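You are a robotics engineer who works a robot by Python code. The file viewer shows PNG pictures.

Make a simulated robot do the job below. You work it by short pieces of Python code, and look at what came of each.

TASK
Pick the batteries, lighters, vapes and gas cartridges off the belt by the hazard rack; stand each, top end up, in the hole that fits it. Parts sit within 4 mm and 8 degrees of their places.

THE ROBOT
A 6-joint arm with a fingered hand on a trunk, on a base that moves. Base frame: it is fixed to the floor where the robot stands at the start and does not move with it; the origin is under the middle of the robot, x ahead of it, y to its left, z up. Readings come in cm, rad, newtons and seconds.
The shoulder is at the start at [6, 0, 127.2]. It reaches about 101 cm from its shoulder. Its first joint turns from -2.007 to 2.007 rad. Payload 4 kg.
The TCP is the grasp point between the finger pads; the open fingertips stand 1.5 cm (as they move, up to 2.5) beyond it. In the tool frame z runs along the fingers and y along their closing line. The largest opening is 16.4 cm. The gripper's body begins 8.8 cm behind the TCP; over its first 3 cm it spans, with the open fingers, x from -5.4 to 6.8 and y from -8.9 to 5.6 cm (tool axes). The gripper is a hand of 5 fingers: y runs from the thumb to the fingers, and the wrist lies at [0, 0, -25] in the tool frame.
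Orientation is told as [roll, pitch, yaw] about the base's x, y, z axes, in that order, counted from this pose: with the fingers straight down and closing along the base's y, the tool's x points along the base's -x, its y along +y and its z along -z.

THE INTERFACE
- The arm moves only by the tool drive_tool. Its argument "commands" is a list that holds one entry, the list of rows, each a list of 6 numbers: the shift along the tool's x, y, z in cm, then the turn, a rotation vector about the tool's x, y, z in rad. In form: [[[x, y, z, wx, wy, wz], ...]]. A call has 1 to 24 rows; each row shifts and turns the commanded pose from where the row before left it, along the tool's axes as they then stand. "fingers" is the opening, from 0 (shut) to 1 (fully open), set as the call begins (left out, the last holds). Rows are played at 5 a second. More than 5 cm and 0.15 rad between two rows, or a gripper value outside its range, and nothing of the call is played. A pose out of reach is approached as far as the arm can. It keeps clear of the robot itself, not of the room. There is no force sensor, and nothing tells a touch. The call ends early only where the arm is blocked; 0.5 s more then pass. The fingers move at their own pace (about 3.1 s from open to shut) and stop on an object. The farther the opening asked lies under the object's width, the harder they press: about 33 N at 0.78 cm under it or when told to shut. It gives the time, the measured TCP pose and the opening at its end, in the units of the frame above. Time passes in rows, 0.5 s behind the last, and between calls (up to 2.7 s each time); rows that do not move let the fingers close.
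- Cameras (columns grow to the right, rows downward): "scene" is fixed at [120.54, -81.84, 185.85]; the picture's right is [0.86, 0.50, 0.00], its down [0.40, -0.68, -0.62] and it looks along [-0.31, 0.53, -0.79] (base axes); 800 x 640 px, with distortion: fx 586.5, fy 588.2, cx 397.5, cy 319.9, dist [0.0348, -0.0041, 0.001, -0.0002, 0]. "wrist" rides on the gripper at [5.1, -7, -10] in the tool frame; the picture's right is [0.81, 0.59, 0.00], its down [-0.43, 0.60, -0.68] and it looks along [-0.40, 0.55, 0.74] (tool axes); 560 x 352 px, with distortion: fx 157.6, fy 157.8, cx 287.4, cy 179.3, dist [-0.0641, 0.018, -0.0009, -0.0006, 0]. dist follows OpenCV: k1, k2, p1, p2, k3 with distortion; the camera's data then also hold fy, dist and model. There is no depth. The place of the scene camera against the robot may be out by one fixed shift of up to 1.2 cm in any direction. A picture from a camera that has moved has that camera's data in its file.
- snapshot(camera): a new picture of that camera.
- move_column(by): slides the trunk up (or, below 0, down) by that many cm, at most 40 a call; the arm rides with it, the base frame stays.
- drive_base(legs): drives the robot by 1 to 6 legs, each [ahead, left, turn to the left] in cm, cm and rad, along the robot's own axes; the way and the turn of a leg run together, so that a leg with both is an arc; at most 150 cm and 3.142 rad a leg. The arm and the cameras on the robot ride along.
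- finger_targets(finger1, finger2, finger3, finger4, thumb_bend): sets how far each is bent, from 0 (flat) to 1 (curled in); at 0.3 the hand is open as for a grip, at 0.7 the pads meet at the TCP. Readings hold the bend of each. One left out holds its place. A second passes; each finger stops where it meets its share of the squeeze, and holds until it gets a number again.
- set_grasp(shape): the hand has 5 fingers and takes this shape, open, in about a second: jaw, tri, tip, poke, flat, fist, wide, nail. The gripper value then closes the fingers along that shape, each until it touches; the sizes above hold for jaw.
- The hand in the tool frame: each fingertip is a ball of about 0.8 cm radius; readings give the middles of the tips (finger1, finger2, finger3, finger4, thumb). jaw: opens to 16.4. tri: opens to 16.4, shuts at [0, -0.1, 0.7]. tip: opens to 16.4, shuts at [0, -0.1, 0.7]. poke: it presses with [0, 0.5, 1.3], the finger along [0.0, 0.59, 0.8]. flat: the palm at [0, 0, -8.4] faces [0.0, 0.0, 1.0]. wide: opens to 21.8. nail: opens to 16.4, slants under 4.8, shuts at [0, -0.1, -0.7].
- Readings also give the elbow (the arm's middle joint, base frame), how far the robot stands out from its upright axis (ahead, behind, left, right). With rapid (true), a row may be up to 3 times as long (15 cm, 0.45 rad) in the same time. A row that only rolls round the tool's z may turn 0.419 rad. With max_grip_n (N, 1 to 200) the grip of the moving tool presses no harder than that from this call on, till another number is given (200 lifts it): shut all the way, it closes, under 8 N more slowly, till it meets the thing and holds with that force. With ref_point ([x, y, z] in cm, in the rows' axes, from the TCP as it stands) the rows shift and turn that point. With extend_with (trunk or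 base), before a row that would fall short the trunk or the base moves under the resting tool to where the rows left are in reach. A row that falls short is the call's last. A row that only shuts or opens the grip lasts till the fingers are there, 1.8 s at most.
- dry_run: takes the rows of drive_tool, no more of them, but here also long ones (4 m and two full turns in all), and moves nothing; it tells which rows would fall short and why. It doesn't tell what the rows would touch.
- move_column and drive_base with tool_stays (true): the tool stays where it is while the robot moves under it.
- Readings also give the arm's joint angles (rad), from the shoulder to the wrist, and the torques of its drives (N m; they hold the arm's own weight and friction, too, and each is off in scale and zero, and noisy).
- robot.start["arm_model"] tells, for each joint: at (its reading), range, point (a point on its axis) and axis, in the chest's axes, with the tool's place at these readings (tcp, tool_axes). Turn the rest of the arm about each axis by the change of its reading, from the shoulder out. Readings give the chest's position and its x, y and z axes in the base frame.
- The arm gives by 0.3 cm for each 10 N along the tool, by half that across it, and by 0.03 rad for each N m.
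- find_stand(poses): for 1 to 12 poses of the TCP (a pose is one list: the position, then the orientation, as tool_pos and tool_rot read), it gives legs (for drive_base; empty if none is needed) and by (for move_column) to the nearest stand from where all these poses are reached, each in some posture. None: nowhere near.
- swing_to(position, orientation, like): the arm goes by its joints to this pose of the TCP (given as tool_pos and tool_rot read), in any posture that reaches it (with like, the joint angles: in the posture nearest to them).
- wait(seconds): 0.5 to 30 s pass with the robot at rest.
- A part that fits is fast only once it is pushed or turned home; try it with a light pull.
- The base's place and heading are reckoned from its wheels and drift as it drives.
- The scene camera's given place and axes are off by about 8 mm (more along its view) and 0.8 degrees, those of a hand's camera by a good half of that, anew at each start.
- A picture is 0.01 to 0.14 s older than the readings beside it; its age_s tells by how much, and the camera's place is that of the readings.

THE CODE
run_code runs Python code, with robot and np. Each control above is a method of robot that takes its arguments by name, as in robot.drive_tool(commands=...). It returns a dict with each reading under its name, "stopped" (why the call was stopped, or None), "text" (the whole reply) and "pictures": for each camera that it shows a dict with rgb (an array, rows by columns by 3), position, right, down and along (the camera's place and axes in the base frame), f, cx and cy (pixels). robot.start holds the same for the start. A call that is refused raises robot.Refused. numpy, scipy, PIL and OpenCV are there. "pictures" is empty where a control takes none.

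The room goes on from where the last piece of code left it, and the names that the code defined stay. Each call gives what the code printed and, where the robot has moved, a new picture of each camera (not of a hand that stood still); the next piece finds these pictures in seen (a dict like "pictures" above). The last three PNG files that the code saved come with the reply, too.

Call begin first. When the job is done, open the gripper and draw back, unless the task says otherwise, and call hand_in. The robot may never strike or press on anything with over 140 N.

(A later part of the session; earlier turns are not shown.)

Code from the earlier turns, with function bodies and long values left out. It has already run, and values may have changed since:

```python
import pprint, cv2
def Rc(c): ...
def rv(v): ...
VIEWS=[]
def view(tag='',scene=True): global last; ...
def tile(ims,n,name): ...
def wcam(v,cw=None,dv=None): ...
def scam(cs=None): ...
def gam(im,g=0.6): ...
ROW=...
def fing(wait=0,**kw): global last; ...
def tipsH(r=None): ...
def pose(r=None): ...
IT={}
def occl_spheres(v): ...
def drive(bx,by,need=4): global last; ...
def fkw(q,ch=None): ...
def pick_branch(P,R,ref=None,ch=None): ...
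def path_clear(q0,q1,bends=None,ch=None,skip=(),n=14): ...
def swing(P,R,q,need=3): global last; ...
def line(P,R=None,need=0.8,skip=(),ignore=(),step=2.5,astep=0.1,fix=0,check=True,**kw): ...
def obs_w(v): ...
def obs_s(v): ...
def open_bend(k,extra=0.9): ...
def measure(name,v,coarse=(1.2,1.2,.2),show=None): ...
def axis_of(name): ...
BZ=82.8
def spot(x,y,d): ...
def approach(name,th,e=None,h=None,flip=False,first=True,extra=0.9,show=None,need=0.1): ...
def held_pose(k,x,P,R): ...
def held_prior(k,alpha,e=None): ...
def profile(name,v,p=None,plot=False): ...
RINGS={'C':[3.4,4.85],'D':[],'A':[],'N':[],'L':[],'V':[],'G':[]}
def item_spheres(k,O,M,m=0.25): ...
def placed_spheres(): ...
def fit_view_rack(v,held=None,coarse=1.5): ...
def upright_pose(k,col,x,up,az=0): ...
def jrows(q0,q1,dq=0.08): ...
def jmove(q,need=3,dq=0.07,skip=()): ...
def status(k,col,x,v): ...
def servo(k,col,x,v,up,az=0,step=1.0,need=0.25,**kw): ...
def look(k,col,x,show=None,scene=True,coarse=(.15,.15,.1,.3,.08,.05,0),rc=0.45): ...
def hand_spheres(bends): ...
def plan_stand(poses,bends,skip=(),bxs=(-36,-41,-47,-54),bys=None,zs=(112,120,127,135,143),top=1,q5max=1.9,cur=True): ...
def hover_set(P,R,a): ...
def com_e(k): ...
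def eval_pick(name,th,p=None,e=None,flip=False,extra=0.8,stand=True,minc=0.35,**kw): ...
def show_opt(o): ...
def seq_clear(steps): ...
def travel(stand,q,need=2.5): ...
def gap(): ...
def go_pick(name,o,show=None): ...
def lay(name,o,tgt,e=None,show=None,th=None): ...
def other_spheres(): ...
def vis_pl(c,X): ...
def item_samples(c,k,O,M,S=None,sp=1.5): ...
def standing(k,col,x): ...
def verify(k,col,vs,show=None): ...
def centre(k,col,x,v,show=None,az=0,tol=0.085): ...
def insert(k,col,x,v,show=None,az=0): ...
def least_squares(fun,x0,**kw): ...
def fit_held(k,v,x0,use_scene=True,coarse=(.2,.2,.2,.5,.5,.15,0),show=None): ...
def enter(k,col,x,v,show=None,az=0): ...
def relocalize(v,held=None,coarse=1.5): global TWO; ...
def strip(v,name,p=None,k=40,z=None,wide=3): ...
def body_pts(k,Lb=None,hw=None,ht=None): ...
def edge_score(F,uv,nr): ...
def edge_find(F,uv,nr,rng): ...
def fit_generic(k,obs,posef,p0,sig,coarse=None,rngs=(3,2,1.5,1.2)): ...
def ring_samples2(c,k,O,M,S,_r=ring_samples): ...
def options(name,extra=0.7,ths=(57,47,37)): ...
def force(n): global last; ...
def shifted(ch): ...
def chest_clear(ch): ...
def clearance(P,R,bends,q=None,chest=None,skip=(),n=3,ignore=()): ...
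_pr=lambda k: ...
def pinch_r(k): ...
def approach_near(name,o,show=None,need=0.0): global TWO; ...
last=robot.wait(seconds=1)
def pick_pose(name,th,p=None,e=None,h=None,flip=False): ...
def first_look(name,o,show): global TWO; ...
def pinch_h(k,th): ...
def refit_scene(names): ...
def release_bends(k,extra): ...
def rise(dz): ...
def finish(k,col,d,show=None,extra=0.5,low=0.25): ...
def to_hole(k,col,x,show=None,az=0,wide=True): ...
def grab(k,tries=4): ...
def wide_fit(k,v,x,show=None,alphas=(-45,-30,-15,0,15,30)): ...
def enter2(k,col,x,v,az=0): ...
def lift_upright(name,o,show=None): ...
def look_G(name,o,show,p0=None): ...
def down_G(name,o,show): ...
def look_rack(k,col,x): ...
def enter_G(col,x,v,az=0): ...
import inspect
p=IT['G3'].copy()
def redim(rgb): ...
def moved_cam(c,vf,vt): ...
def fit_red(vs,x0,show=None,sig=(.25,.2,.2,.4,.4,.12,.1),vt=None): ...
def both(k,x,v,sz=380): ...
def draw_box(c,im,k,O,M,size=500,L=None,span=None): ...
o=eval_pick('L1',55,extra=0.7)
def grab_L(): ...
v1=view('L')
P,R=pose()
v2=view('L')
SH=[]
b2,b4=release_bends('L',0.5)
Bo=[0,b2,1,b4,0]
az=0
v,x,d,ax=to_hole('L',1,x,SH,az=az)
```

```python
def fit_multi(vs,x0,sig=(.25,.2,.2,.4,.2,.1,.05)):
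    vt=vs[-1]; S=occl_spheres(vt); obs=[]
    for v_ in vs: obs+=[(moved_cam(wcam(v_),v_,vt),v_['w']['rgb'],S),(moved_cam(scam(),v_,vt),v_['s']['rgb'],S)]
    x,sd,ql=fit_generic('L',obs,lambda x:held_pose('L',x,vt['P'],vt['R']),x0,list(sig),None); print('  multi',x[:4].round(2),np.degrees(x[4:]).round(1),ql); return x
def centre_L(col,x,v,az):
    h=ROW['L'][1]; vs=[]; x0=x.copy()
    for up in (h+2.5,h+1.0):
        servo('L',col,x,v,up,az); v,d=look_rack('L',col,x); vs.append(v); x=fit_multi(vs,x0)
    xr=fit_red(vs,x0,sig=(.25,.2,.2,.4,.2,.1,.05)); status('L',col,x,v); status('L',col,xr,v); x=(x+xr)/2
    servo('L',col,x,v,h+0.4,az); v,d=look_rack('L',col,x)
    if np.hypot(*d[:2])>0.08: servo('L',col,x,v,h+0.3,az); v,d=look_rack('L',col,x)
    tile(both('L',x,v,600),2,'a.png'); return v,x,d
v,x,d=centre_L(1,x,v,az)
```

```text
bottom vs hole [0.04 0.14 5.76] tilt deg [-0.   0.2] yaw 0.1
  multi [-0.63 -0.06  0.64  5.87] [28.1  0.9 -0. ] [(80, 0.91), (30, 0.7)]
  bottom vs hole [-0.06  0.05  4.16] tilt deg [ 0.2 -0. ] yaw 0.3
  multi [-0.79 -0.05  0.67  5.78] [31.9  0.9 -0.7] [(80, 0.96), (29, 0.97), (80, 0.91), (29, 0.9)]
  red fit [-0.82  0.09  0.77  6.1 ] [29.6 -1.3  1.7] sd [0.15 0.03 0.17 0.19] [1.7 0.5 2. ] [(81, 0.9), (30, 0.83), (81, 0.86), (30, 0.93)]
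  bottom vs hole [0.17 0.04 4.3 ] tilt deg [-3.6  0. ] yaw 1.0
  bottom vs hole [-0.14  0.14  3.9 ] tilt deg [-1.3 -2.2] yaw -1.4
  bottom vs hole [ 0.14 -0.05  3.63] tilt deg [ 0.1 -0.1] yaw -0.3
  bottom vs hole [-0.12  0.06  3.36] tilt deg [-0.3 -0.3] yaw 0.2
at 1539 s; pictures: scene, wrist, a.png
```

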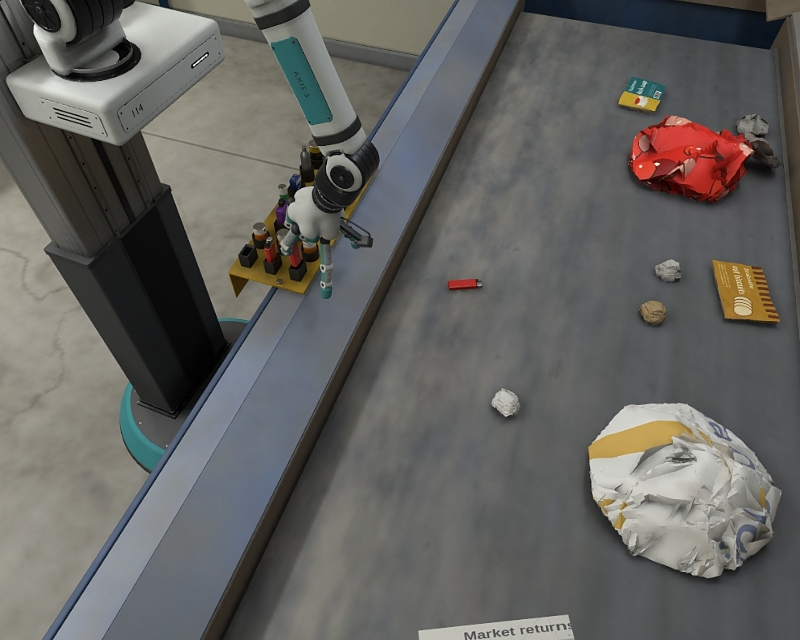

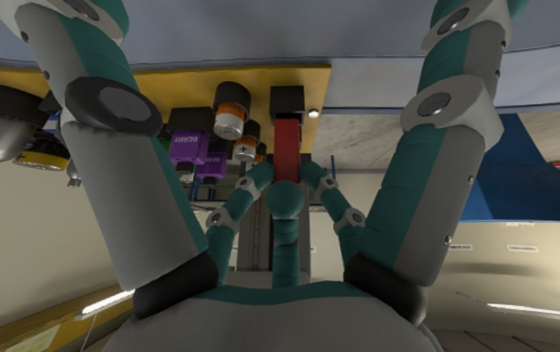

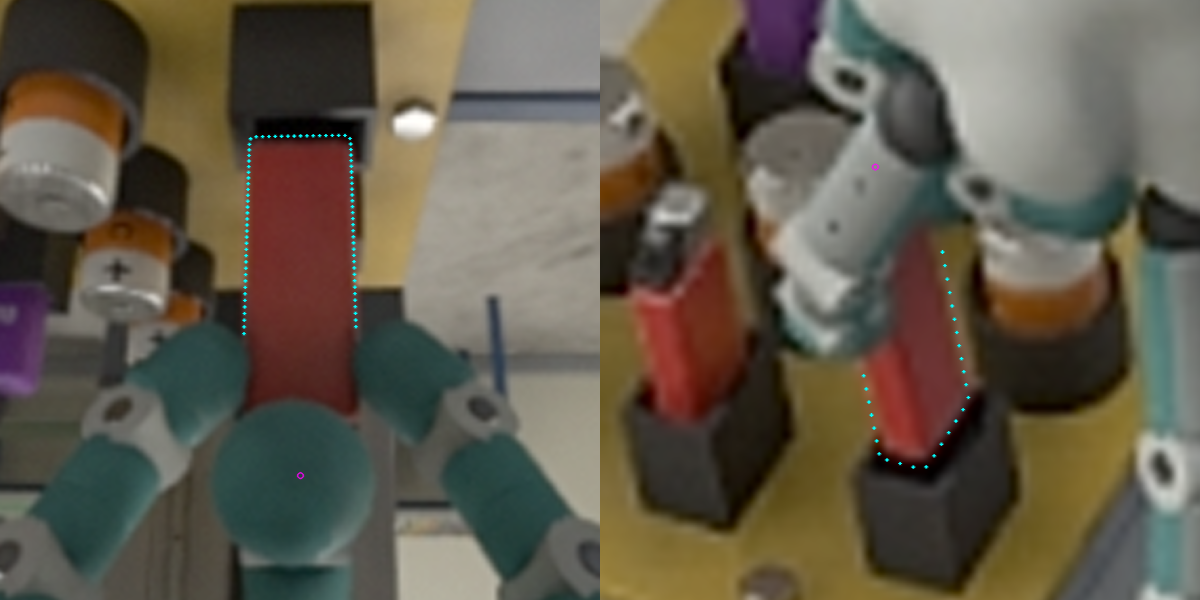

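```python
def enter_L(col,x,v,az):
    h=ROW['L'][1]; ims=both('L',x,v); t0_=np.array(last['fingertips']); servo('L',col,x,v,h-0.8,az,step=0.3); v,d=look_rack('L',col,x); print('tips moved',np.abs(np.array(last['fingertips'])-t0_).max()); ims+=both('L',x,v); tile(ims,4,'b.png'); return v,d
v,d=enter_L(1,x,v,az)
```

```text
bottom vs hole [ 0.06 -0.02  2.39] tilt deg [0.1 0.4] yaw 0.2
tips moved 0.0
at 1540 s; pictures: scene, wrist, b.png
```

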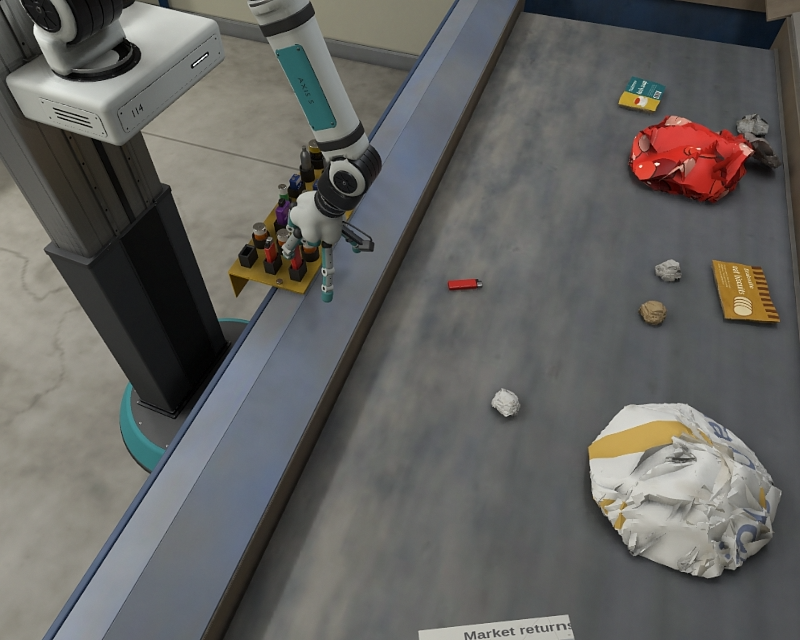

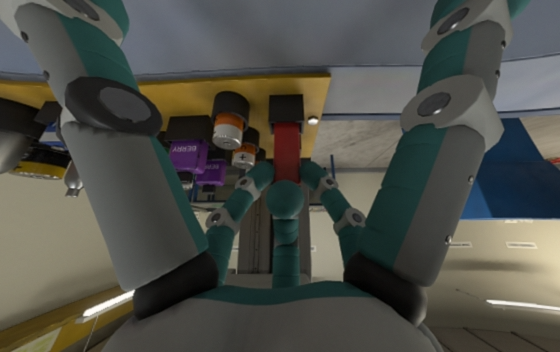

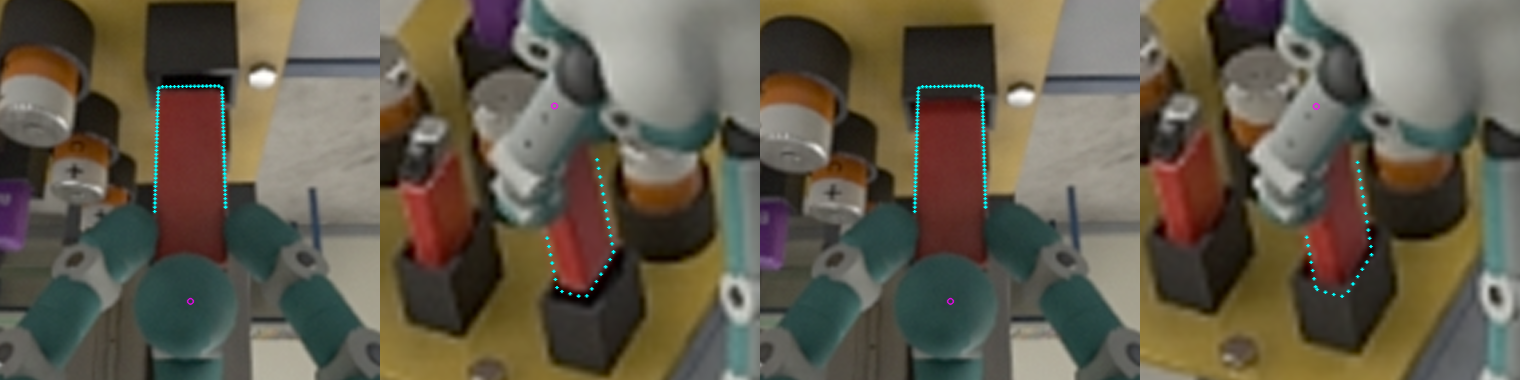

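```python
RINGS['L']=[6.55]; SH=[]; finish('L',1,d,SH); RINGS['L']=[]
vv=VIEWS[-1]
tile([draw_box(scam(),vv['s']['rgb'],'L',*standing('L',1,np.zeros(6))),draw_box(wcam(vv),vv['w']['rgb'],'L',*standing('L',1,np.zeros(6)))],2,'a.png')
refit_scene(['L3']); options('L3')
```

```text
release at up 0.29 [(1.27, 'itC1', 'f4.2')]
  STANDS L 1 offset [0.04 0.03 0.42] tilt [ 1.6 -0.6] [(50, 0.84), (28, 0.96)]
L3 [-0.05 -0.01 -0.  ] [(44, 1.0)]
L3 direct
  th 57 flip False at [37. 21. 26.] adj 0.34 (11.37, 'rail', 'tip1') 
  th 47 flip False at [37. 21. 26.] adj 0.49 (9.75, 'rail', 'tip1') 
  th 37 flip False at [37. 21. 26.] adj 0.63 (8.21, 'rail', 'tip1') 
L3 middle
  th 0 flip False at [37. 21. 26.] adj 1.0 (3.32, 'rail', 'tip1') ((-35.7, 5.5, 127.0), 'm', 0.4, 'q', [-0.3, 1.3, 0.0, 1.0, 0.0, 0.8, -0.9])
  th 15 flip False at [37. 21. 26.] adj 0.88 (4.05, 'rail', 'tip1') ((-30.0, 23.6, 143.0), 'm', 0.35, 'q', [-0.1, 1.7, 0.0, 0.7, -0.1, 1.0, -1.0])
  th 0 flip True at [37. 21. 26.] adj 1.0 (12.03, 'rail', 'f4.1') ((-35.7, 5.5, 127.0), 'm', 0.48, 'q', [-0.3, 1.3, 0.0, 1.0, 0.0, 0.9, 2.3])
  th 15 flip True at [37. 21. 26.] adj 0.88 (9.86, 'rail', 'palm') ((-35.7, 5.5, 112.0), 'm', 0.49, 'q', [-0.3, 0.8, 0.0, 1.4, 0.1, 0.6, 2.2])
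  th 30 flip True at [37. 21. 26.] adj 0.72 (7.2, 'rail', 'palm') ((-47.0, -9.5, 112.0), 'm', 0.43, 'q', [-0.4, 1.2, 0.0, 0.9, 0.1, 0.5, 2.4])
  th 45 flip True at [37. 21. 26.] adj 0.52 (4.2, 'rail', 'palm') ((-30.0, 1.1, 143.0), 'm', 0.43, 'q', [-0.3, 1.5, 0.0, 1.5, -0.2, -0.6, 2.6])
  th 55 flip True at [37. 21. 26.] adj 0.37 (1.83, 'rail', 'wrist') ((-35.7, 5.5, 143.0), 'm', 0.38, 'q', [-0.2, 1.6, 0.0, 1.3, -0.4, -0.7, 2.6])
at 1547 s; pictures: scene, wrist, a.png
```

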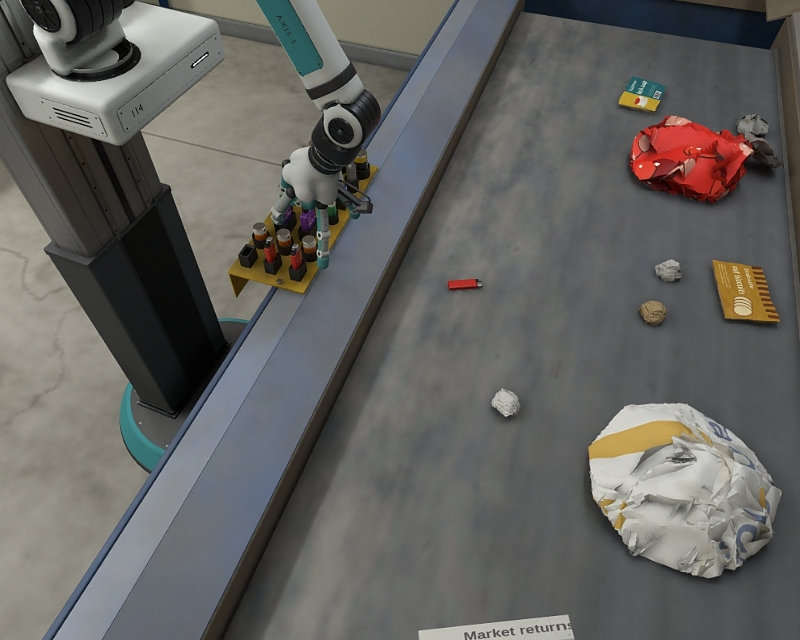

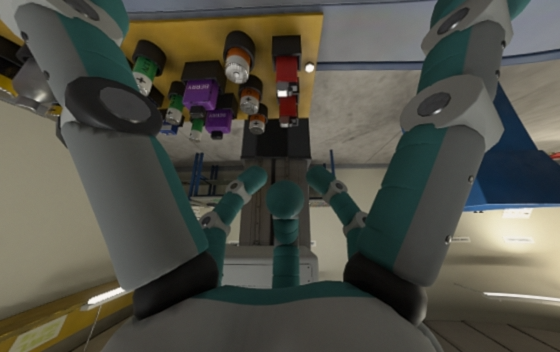

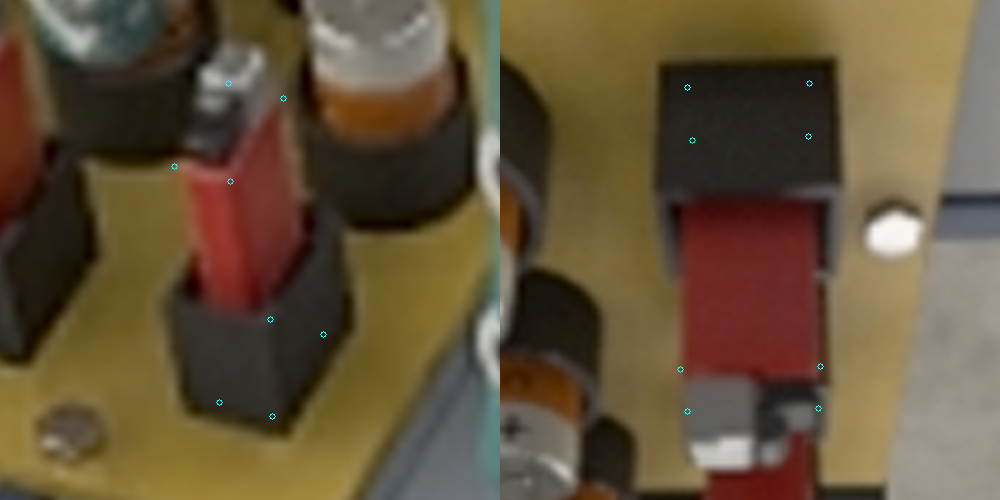

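```python
for xx,yy in ((38,25),(38,45)):
  for a in (-100,-80,80,100,120):
    t_=spot(xx,yy,a); o1=eval_pick('L3',45,p=t_,e=com_e('L'),flip=True,extra=0.7); o2=eval_pick('L3',55,p=t_,extra=0.7)
    if o1['st'] and o2['st']: show_opt(o1); show_opt(o2); print()
```

```text
th 45 flip True at [  38.   25. -100.] adj 0.52 (9.93, 'rail', 'tip1') ((-30.0, 67.7, 127.0), 'm', 0.38, 'q', [0.3, 1.5, 0.0, 0.7, -1.0, 1.0, -1.8])
  th 55 flip False at [  38.   25. -100.] adj 0.37 (10.56, 'rail', 'palm') ((-35.7, 5.5, 135.0), 'm', 0.37, 'q', [-0.0, 1.7, 0.0, 0.7, 1.2, 1.0, 0.2])

  th 45 flip True at [ 38.  25. -80.] adj 0.52 (10.99, 'rail', 'f2.1') ((-30.0, 30.7, 143.0), 'm', 0.45, 'q', [-0.3, 1.7, 0.0, 0.8, -1.0, 1.0, -1.4])
  th 55 flip False at [ 38.  25. -80.] adj 0.37 (10.68, 'rail', 'tip5') ((-30.0, -21.9, 120.0), 'm', 0.28, 'q', [-0.4, 1.5, 0.0, 0.7, 1.1, 1.1, 0.5])

  th 45 flip True at [38. 25. 80.] adj 0.52 (10.99, 'rail', 'f4.1') ((-35.7, 5.5, 120.0), 'm', 0.42, 'q', [-0.1, 1.2, 0.0, 1.2, 1.1, 0.9, 0.4])
  th 55 flip False at [38. 25. 80.] adj 0.37 (10.68, 'rail', 'tip1') ((-30.0, 71.9, 120.0), 'm', 0.27, 'q', [0.3, 1.5, 0.0, 0.7, -1.1, 1.1, -1.7])

  th 45 flip True at [ 38.  25. 100.] adj 0.52 (9.93, 'rail', 'tip5') ((-30.0, -4.7, 135.0), 'm', 0.36, 'q', [-0.2, 1.7, 0.0, 0.7, 1.0, 1.0, 0.3])
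  th 55 flip False at [ 38.  25. 100.] adj 0.37 (10.56, 'rail', 'palm') ((-33.0, 46.9, 135.0), 'm', 0.41, 'q', [-0.1, 1.6, 0.0, 0.9, -1.3, 1.0, -1.4])

  th 45 flip True at [  38.   45. -100.] adj 0.52 (9.93, 'rail', 'tip1') ((-30.0, 87.7, 127.0), 'm', 0.38, 'q', [0.3, 1.5, 0.0, 0.7, -1.0, 1.0, -1.8])
  th 55 flip False at [  38.   45. -100.] adj 0.37 (10.56, 'rail', 'palm') ((-35.7, 5.5, 112.0), 'm', 0.49, 'q', [-0.3, 1.1, 0.0, 1.2, 1.3, 0.9, 0.5])

  th 45 flip True at [ 38.  45. -80.] adj 0.52 (10.99, 'rail', 'f2.1') ((-30.0, 50.7, 143.0), 'm', 0.45, 'q', [-0.3, 1.7, 0.0, 0.8, -1.0, 1.0, -1.4])
  th 55 flip False at [ 38.  45. -80.] adj 0.37 (10.68, 'rail', 'tip5') ((-30.0, -1.9, 120.0), 'm', 0.28, 'q', [-0.4, 1.5, 0.0, 0.7, 1.1, 1.1, 0.5])

  th 45 flip True at [38. 45. 80.] adj 0.52 (10.99, 'rail', 'f4.1') ((-35.7, 5.5, 112.0), 'm', 0.52, 'q', [-0.4, 1.1, 0.0, 1.1, 1.0, 0.8, 0.7])
  th 55 flip False at [38. 45. 80.] adj 0.37 (10.68, 'rail', 'tip1') ((-30.0, 91.9, 120.0), 'm', 0.27, 'q', [0.3, 1.5, 0.0, 0.7, -1.1, 1.1, -1.7])

  th 45 flip True at [ 38.  45. 100.] adj 0.52 (9.93, 'rail', 'tip5') ((-30.0, 2.3, 127.0), 'm', 0.36, 'q', [-0.4, 1.6, 0.0, 0.7, 1.0, 1.0, 0.6])
  th 55 flip False at [ 38.  45. 100.] adj 0.37 (10.56, 'rail', 'palm') ((-33.0, 66.9, 135.0), 'm', 0.41, 'q', [-0.1, 1.6, 0.0, 0.9, -1.3, 1.0, -1.4])
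at 1547 s; pictures: none, as the robot has not moved
```

```python
o=eval_pick('L3',45,e=com_e('L'),flip=True,extra=0.7); show_opt(o); SH=[]; go_pick('L3',o,SH); tile(SH,3,'a.png')
P,R=pose(); print((P+np.array(last['fingertips'])[[1,3]]@R.T)[:,2]-BZ, tipsH()[[1,3]].round(2))
```

```text
th 45 flip True at [37. 21. 26.] adj 0.52 (4.2, 'rail', 'palm') ((-30.0, 1.1, 143.0), 'm', 0.43, 'q', [-0.3, 1.5, 0.0, 1.5, -0.2, -0.6, 2.6])
  travel zbqz (9.29, 'itL1', 'tip4') t 1554.4 base [-29.9   1.1 143. ]
  meas L3 d [ 0.88  0.38 -0.  ] sd [0.1  0.07 0.02] [(68, 0.93)]
  meas L3 d [ 0.05 -0.11 -0.01] sd [0.8  0.6  0.02] [(57, 0.79)]
  meas L3 d [-0.09  0.07 -0.  ] sd [0.8  0.59 0.02] [(58, 0.9)]
  off (along,across,z) [ 0.18 -0.12 -0.09] yaw -0.002 q [-0.33  1.5   0.    1.44 -0.22 -0.6   2.57]
[1.091 1.074] [[-0.74  2.45  0.56]
 [-0.6  -2.47  0.7 ]]
at 1560 s; pictures: scene, wrist, a.png
```

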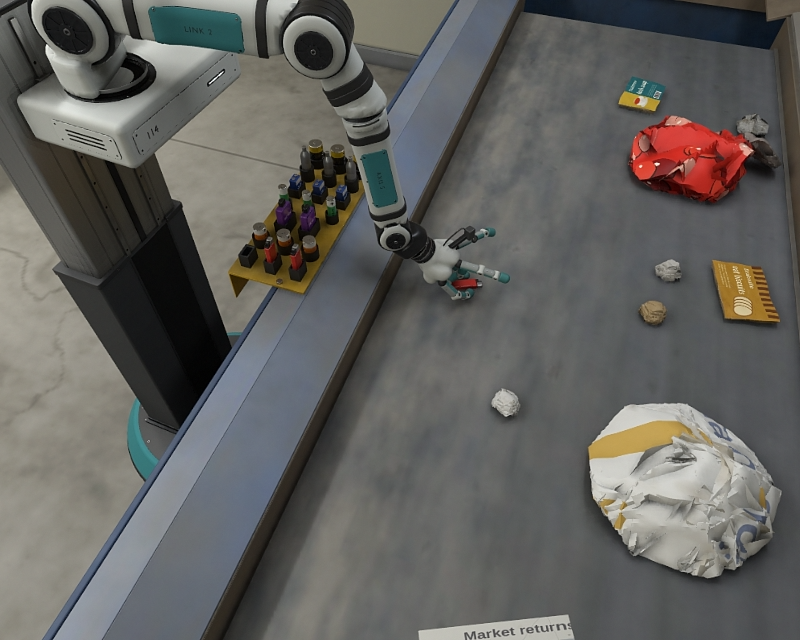

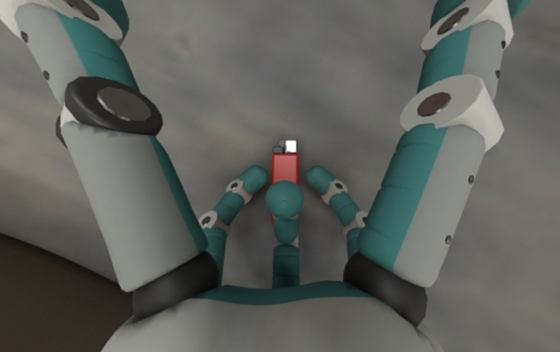

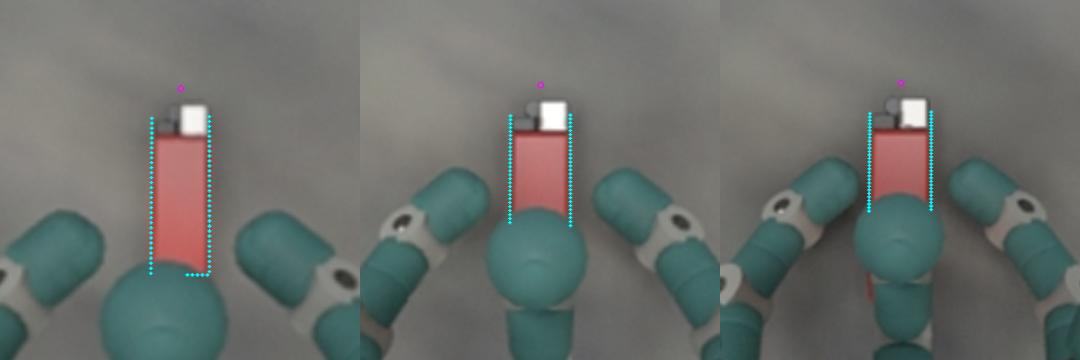

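```python
RINGS['L']=[6.55]; IT['L3'][:2]-=0.85*axis_of('L3')[:2]; SH=[]; IT['L3'],ql=measure('L3',VIEWS[-1],(.3,.3,.05),SH)
P0,R0=pose(); line(P0+[0,0,0.6],check=False); P,R=pick_pose('L3',45,e=o['e'],flip=True); line(P+[0,0,0.6],R,check=False); line(P+[0,0,0.03],R,fix=2,need=0,skip=['L3'],step=0.6)
v=view('L3'); p,ql=measure('L3',v,(.25,.25,.05),SH); IT['L3']=p; print((pose()[0]-pick_pose('L3',45,e=o['e'],flip=True)[0])@rv([0,0,p[2]])); tile(SH,2,'a.png')
P,R=pose(); print((P+np.array(last['fingertips'])[[1,3]]@R.T)[:,2]-BZ, tipsH()[[1,3]].round(2))
```

```text
meas L3 d [0.13 0.08 0.01] sd [0.03 0.03 0.02] [(63, 0.89)]
Traceback (most recent call last):
  File "code161", line 2, in <module>
    P0,R0=pose(); line(P0+[0,0,0.6],check=False); P,R=pick_pose('L3',45,e=o['e'],flip=True); line(P+[0,0,0.6],R,check=False); line(P+[0,0,0.03],R,fix=2,need=0,skip=['L3'],step=0.6)
                  ~~~~^^^^^^^^^^^^^^^^^^^^^^^^^^
  File "code24", line 8, in line
    if m<0.02 or np.abs(np.diff(np.r_[[qnow()],Q],axis=0)).max()>0.5: raise RuntimeError('line: joints %s %s'%(m,Q[-1]))
                                                                      ^^^^^^^^^^^^^^^^^^^^^^^^^^^^^^^^^^^^^^^^^^^^^^^^^^
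RuntimeError: line: joints 0.019136735926845727 [-0.298  1.626  0.     0.781 -2.842 -0.78   2.292]
at 1560 s; pictures: none, as the robot has not moved
```

```python
import types
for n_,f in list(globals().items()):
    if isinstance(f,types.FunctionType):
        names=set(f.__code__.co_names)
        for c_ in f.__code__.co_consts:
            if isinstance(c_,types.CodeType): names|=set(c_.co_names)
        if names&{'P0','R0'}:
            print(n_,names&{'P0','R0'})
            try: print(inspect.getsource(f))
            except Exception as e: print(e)
import linecache
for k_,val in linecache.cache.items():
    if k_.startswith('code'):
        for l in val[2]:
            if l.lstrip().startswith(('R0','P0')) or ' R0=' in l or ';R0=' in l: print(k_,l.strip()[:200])
```

```text
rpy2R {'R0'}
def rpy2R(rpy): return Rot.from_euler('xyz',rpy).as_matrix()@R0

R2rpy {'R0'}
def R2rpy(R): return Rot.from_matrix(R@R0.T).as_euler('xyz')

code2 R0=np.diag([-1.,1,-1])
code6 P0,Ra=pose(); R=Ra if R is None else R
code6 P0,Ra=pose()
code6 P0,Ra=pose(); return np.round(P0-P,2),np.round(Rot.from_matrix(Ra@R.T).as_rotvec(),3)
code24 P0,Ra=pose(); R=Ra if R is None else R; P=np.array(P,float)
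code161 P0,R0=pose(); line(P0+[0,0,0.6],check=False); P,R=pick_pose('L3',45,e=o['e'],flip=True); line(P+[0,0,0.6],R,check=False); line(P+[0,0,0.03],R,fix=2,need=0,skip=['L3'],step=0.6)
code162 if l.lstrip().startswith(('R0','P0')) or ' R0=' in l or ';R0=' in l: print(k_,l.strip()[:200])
at 1560 s; pictures: none, as the robot has not moved
```

```python
R0=np.diag([-1.,1,-1]); Pc,Rc=pose(); print(np.abs(Pc-VIEWS[-1]['P']).max(),np.abs(Rc-VIEWS[-1]['R']).max()); assert np.abs(Rc-VIEWS[-1]['R']).max()<0.02
line(Pc+[0,0,0.6],check=False); P,R=pick_pose('L3',45,e=o['e'],flip=True); line(P+[0,0,0.6],R,check=False); line(P+[0,0,0.03],R,fix=2,need=0,skip=['L3'],step=0.6)
v=view('L3'); p,ql=measure('L3',v,(.25,.25,.05),SH); IT['L3']=p; print((pose()[0]-pick_pose('L3',45,e=o['e'],flip=True)[0])@rv([0,0,p[2]])); tile(SH,2,'a.png')
P,R=pose(); print((P+np.array(last['fingertips'])[[1,3]]@R.T)[:,2]-BZ, tipsH()[[1,3]].round(2))
```

```text
0.0 0.0
Traceback (most recent call last):
  File "code53", line 26, in fit_generic
    return _fg(k,obs,posef,p0,sig,coarse,(1.5,1.2,1.2) if k=='G' else rngs)
  File "code22", line 54, in fit_generic
    rg=np.random.default_rng(0); sm=[item_samples(o[0],k,*posef(p),o[2],2.0) for o in obs]
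                                     ~~~~~~~~~~~~^^^^^^^^^^^^^^^^^^^^^^^^^^^
  File "code48", line 15, in item_samples
    B,nr=_is(c,k,O,M,S,sp); ok=B[:,0]<BODY[k]-0.02; B2,n2=ring_samples(c,k,O,M,S); B,nr=np.r_[B[ok],B2],np.r_[nr[ok],n2]
         ~~~^^^^^^^^^^^^^^
  File "code22", line 29, in item_samples
    B=body_pts(k); X=O+B@M.T; Xc=(X-c['position'])@Rc(c).T
                                                   ~~^^^
TypeError: 'numpy.ndarray' object is not callable
at 1564 s; pictures: scene, wrist
```

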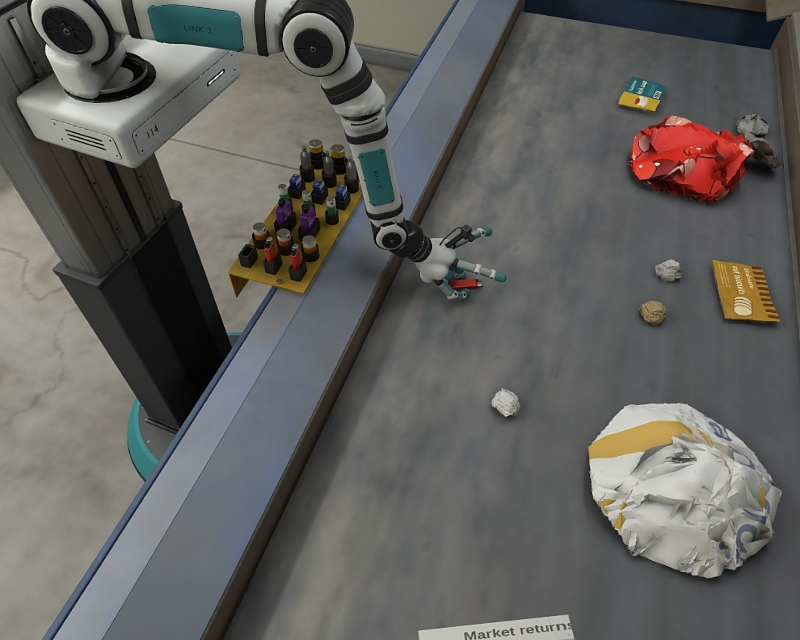

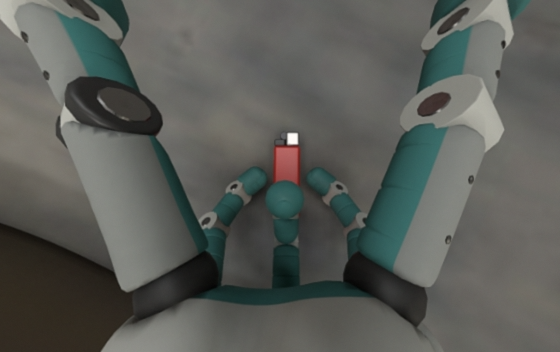

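```python
import dis, ast
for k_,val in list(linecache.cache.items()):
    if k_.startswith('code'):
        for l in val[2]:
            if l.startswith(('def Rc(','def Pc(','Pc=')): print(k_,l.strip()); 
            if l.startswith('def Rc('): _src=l
exec(_src,globals())
def _globs(co):
    s={i.argval for i in dis.get_instructions(co) if i.opname=='LOAD_GLOBAL'}
    for c in co.co_consts:
        if isinstance(c,types.CodeType): s|=_globs(c)
    return s
_used={}
for n_,f_ in list(globals().items()):
    if isinstance(f_,types.FunctionType) and f_.__code__.co_filename.startswith('code'):
        for g_ in _globs(f_.__code__): _used.setdefault(g_,[]).append(n_)
_mine=set('h f e k_ l a p p2 idx ims xx yy t_ o1 o2 vv names val c_ n_ x0 xr vs va vb Bo b2 b4 g0 g1 v0 v1 v2 v3 v4 Pc P0 iL tgt nm o o_ v_ az col azs sd ql i pG3 t0_ ax d th v x P R'.split())
print({g_:_used[g_] for g_ in _mine&set(_used)})
```

```text
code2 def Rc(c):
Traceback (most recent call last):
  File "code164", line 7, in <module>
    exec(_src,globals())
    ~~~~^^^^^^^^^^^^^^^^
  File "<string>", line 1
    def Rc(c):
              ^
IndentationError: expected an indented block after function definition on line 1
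at 1564 s; pictures: none, as the robot has not moved
```

```python
_t=''.join(linecache.cache['code2'][2]); _node=[n for n in ast.parse(_t).body if isinstance(n,ast.FunctionDef) and n.name=='Rc'][0]; _src=ast.get_source_segment(_t,_node); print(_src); exec(_src,globals())
def _globs(co):
    s={i.argval for i in dis.get_instructions(co) if i.opname=='LOAD_GLOBAL'}
    for c in co.co_consts:
        if isinstance(c,types.CodeType): s|=_globs(c)
    return s
_used={}
for n_,f_ in list(globals().items()):
    if isinstance(f_,types.FunctionType) and f_.__code__.co_filename.startswith('code'):
        for g_ in _globs(f_.__code__): _used.setdefault(g_,[]).append(n_)
_mine=set('h f e k_ l a p p2 idx ims xx yy t_ o1 o2 vv names val c_ n_ x0 xr vs va vb Bo b2 b4 g0 g1 v0 v1 v2 v3 v4 Pc P0 iL tgt nm o o_ v_ az col azs sd ql i pG3 t0_ ax d th v x P R both redim moved_cam draw_box fit_red fit_multi'.split())
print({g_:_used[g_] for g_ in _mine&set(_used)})
SH=[]; p,ql=measure('L3',VIEWS[-1],(.25,.25,.05),SH); IT['L3']=p; print((pose()[0]-pick_pose('L3',45,e=o['e'],flip=True)[0])@rv([0,0,p[2]])); tile(SH,1,'a.png')
P,R=pose(); print((P+np.array(last['fingertips'])[[1,3]]@R.T)[:,2]-BZ, tipsH()[[1,3]].round(2))
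```

```text
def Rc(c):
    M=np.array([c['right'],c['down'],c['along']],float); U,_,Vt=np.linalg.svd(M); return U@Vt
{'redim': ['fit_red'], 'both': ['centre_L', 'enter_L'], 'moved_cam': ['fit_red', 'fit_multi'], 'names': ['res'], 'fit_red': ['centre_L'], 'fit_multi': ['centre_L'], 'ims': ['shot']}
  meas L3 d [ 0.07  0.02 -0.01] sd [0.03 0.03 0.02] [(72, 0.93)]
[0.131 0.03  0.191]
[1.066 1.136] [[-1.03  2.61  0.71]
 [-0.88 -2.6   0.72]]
at 1564 s; pictures: a.png
```

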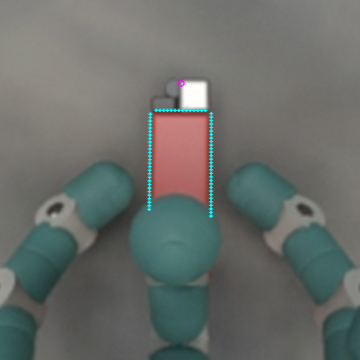

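```python
P,R=pose(); line(P-[0,0,0.2],check=False); P,R=pose(); print((P+np.array(last['fingertips'])[[1,3]]@R.T)[:,2]-BZ, P[2]-pick_pose('L3',45,e=o['e'],flip=True)[0][2]); grab_L()
```

```text
[1.225 1.171] -0.049298799766006596
  short [ 2.49 -2.28] [1.12 1.07]
  pinch gap 3.61 (item 2.36) [-0.55  1.69  0.92 -0.45 -1.92  0.91] tip heights [1.1  1.15]
  gaps 3.57 3.46 3.46 [-0.59  1.63  0.91 -0.2  -1.83  0.88]
at 1573 s; pictures: scene, wrist, b.png
```

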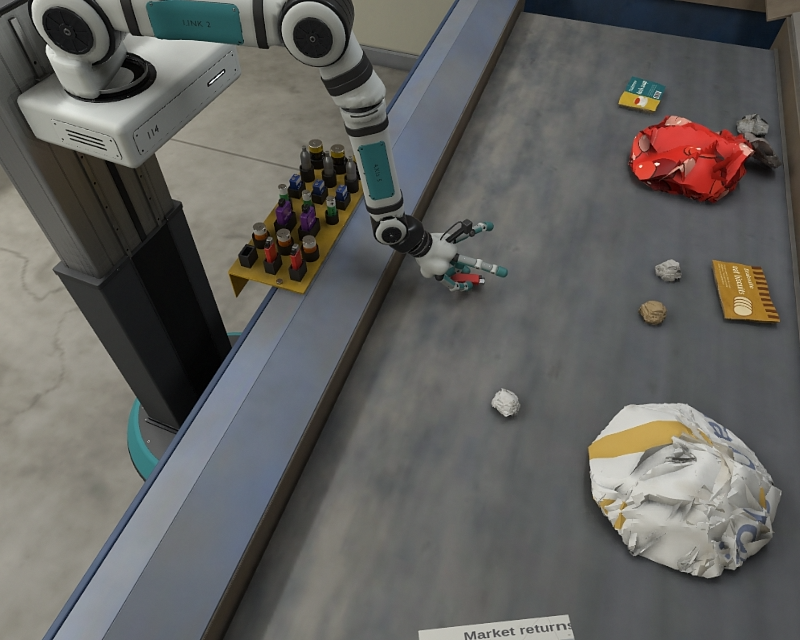

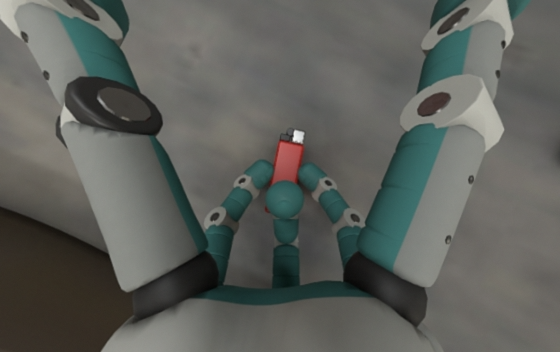

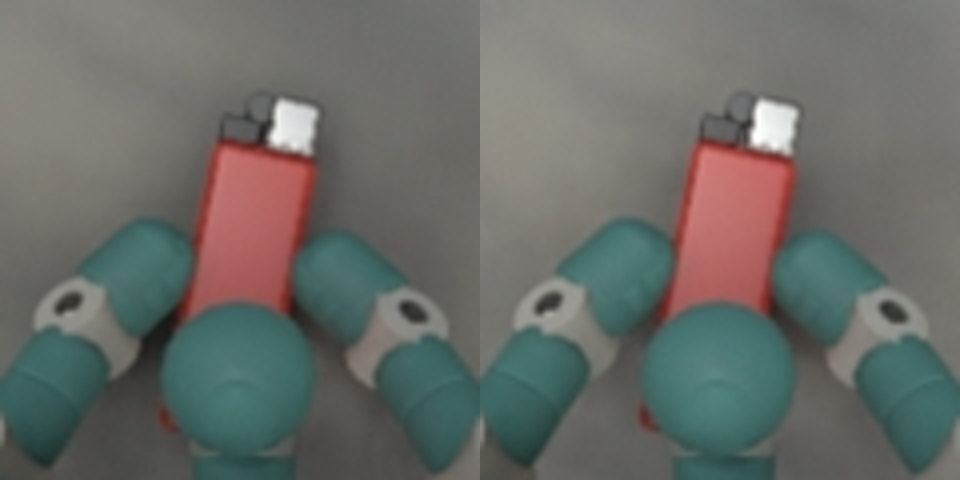

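```python
tgt=spot(38,25,108); show_opt(eval_pick('L3',45,p=tgt,e=o['e'],flip=True,extra=0.7))
SH=[]; lay('L3',o,tgt,show=SH); tile(SH,2,'a.png'); print(IT['L3']-tgt)
```

```text
th 45 flip True at [ 38.  25. 108.] adj 0.52 (9.43, 'rail', 'tip5') ((-29.8, 1.1, 135.0), 'm', 0.18, 'q', [-0.2, 1.8, 0.0, 0.5, 0.8, 1.2, 0.3])
  th 45 flip True at [ 38.  25. 108.] adj 0.52 (9.43, 'rail', 'tip5') ((-29.8, 1.1, 135.0), 'm', 0.18, 'q', [-0.2, 1.7, 0.0, 0.5, 0.8, 1.2, 0.3])
  travel zqz (4.77, 'belt', 'load') t 1585.6 base [-29.7   1.1 134.9]
  meas L3 d [-0.37  0.23 -0.17] sd [0.03 0.05 0.01] [(73, 0.96)]
[-0.375  0.227 -0.168]
at 1594 s; pictures: scene, wrist, a.png
```

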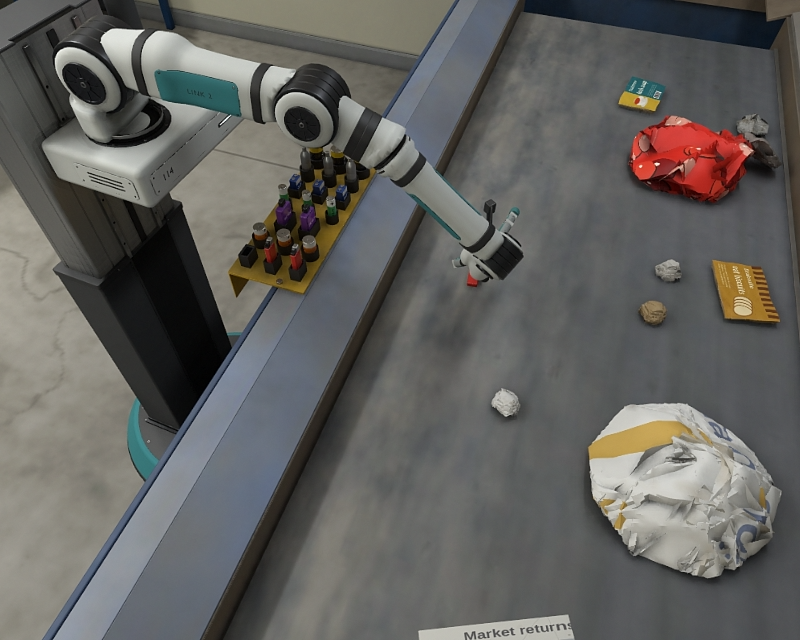

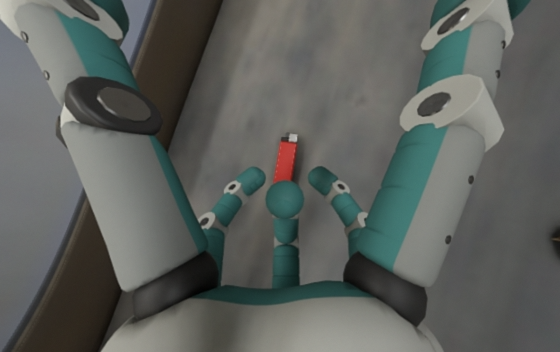

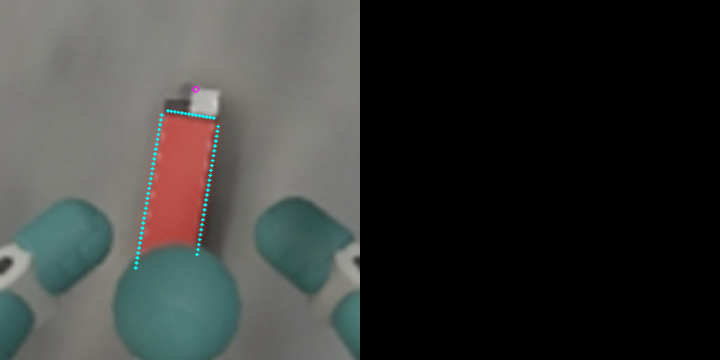

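```python
RINGS['L']=[]
o=eval_pick('L3',55,extra=0.7); show_opt(o); SH=[]; go_pick('L3',o,SH); tile(SH,3,'a.png')
P,R=pose(); print((P+np.array(last['fingertips'])[[1,3]]@R.T)[:,2]-BZ, tipsH()[[1,3]].round(2))
```

```text
th 55 flip False at [38. 25. 98.] adj 0.37 (10.52, 'rail', 'f2.1') ((-30.0, 47.3, 143.0), 'm', 0.42, 'q', [-0.1, 1.8, 0.0, 0.8, -1.3, 1.0, -1.3])
  travel zqbz (4.59, 'rail', 'tip1') t 1605.9 base [-30.   48.4 143.2]
  meas L3 d [-0.03  0.4  -0.  ] sd [0.03 0.06 0.01] [(71, 0.96)]
  meas L3 d [-0.    0.    0.01] sd [0.02 0.04 0.01] [(92, 0.97)]
  meas L3 d [-0.13 -0.18  0.  ] sd [0.02 0.03 0.01] [(103, 0.98)]
  off (along,across,z) [ 0.07 -0.09  0.15] yaw 0.003 q [-0.05  1.81  0.    0.77 -1.34  0.99 -1.31]
[1.058 1.164] [[-0.98  2.7   0.48]
 [-0.78 -2.5   0.63]]
at 1611 s; pictures: scene, wrist, a.png
```

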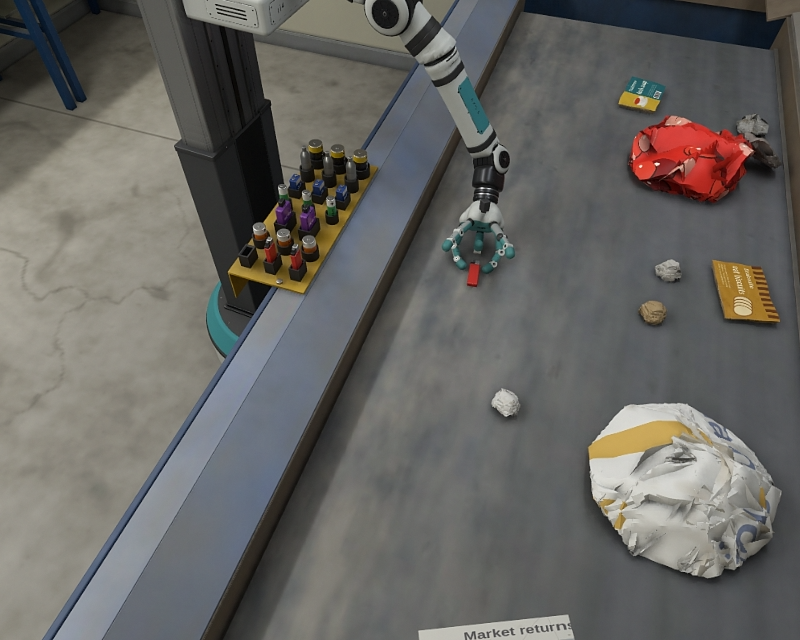

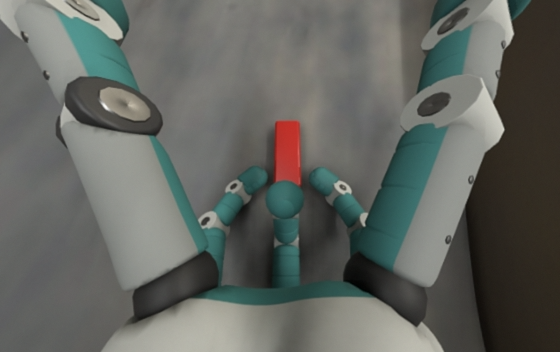

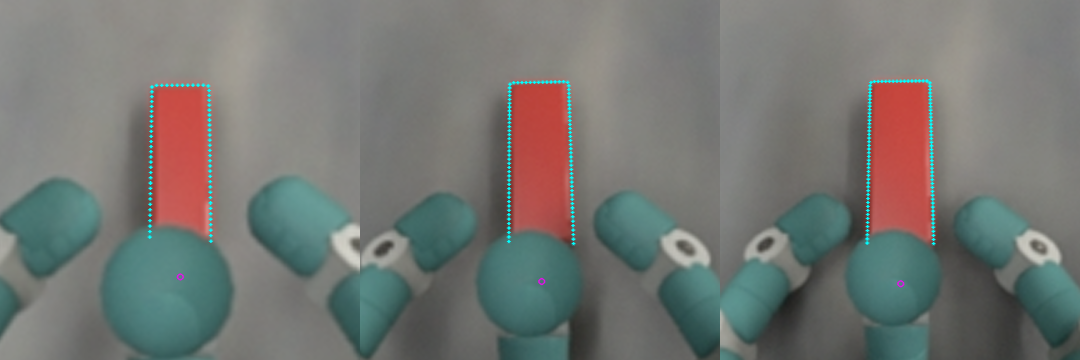

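```python
P,R=pose(); line(P-[0,0,0.15],check=False); P,R=pose(); print((P+np.array(last['fingertips'])[[1,3]]@R.T)[:,2]-BZ, P[2]-pick_pose('L3',55)[0][2]); grab_L()
```

```text
[1.008 0.932] -0.20381662363965347
  pinch gap 3.77 (item 2.36) [-0.29  1.77  0.84 -0.26 -2.    0.96] tip heights [1.29 1.25]
  gaps 3.74 3.54 3.54 [-0.23  1.67  0.89 -0.33 -1.86  0.9 ]
at 1619 s; pictures: scene, wrist, b.png
```

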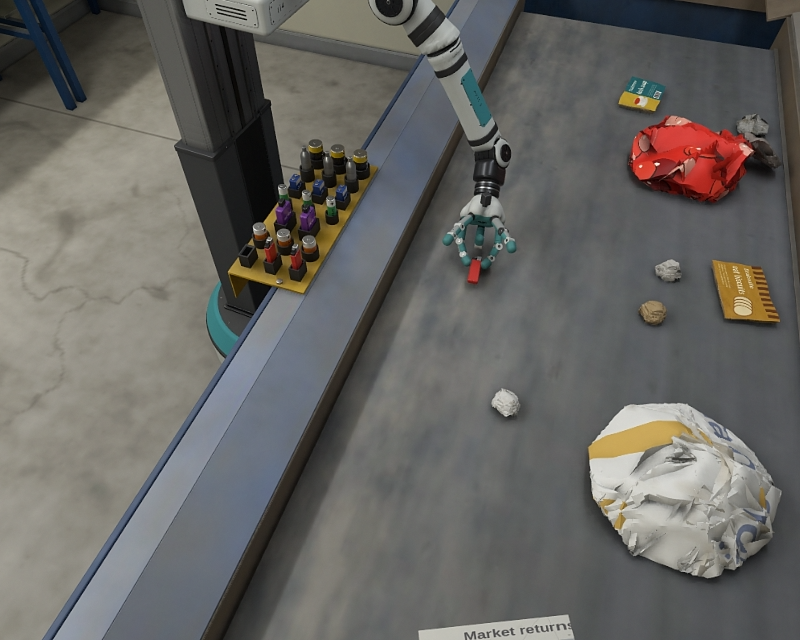

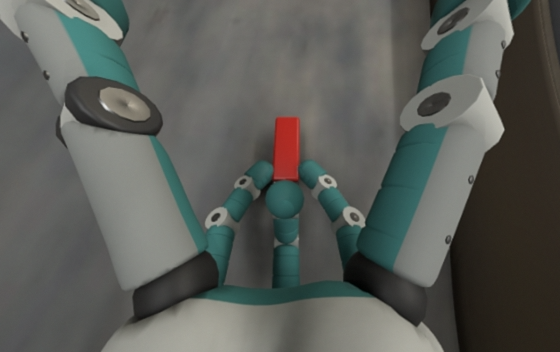

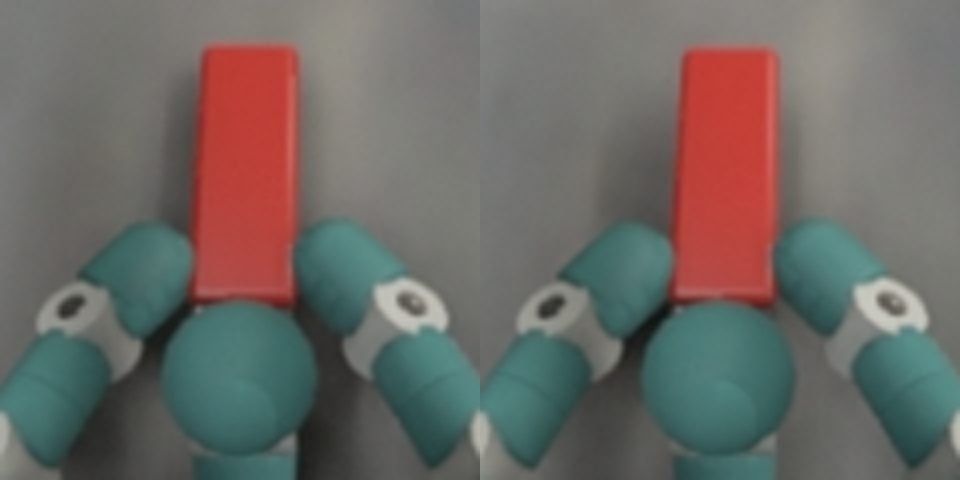

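```python
SH=[]; x=lift_upright('L3',o,SH); print(gap())
b2,b4=release_bends('L',0.5); Bo=[0,b2,1,b4,0]
az=180; print(clearance(*upright_pose('L',-1,x,0.3,az),Bo,n=3))
v,x,d,ax=to_hole('L',-1,x,SH,az=az); tile(SH,3,'a.png'); print(x[:4].round(2),np.degrees(x[4:]).round(1),gap())
```

```text
travel zqz (9.94, 'rail', 'tip1') t 1634.2 base [-30.1  48.3 143.2]
  held [-0.54 -0.05  0.79  6.19] [23.7  0.9  0.3] [(77, 0.99)]
3.5379001281597926
[(1.7, 'itC-1', 'f2.2'), (2.72, 'slL-1', 'tip2'), (3.74, 'slC-1', 'tip2')]
  stand (-68.0, 16.0, 108.0) 0.43 [(1.95, 'itC-1', 'f2.2'), (2.61, 'slL-1', 'tip2')]
  travel zqbz (11.47, 'plate', 'load') t 1654.6 base [-67.2  15.9 108.1]
  rack dv [-0.   -0.35  0.05 -0.02  0.06 -1.11] n 135 med 0.09
  bottom vs hole [-0.73 -0.2   8.87] tilt deg [ 7.6 -1. ] yaw 0.3
[-0.74 -0.04  0.81  5.96] [31.4  1.5  0.8] 3.5379001281597926
at 1655 s; pictures: scene, wrist, a.png
```

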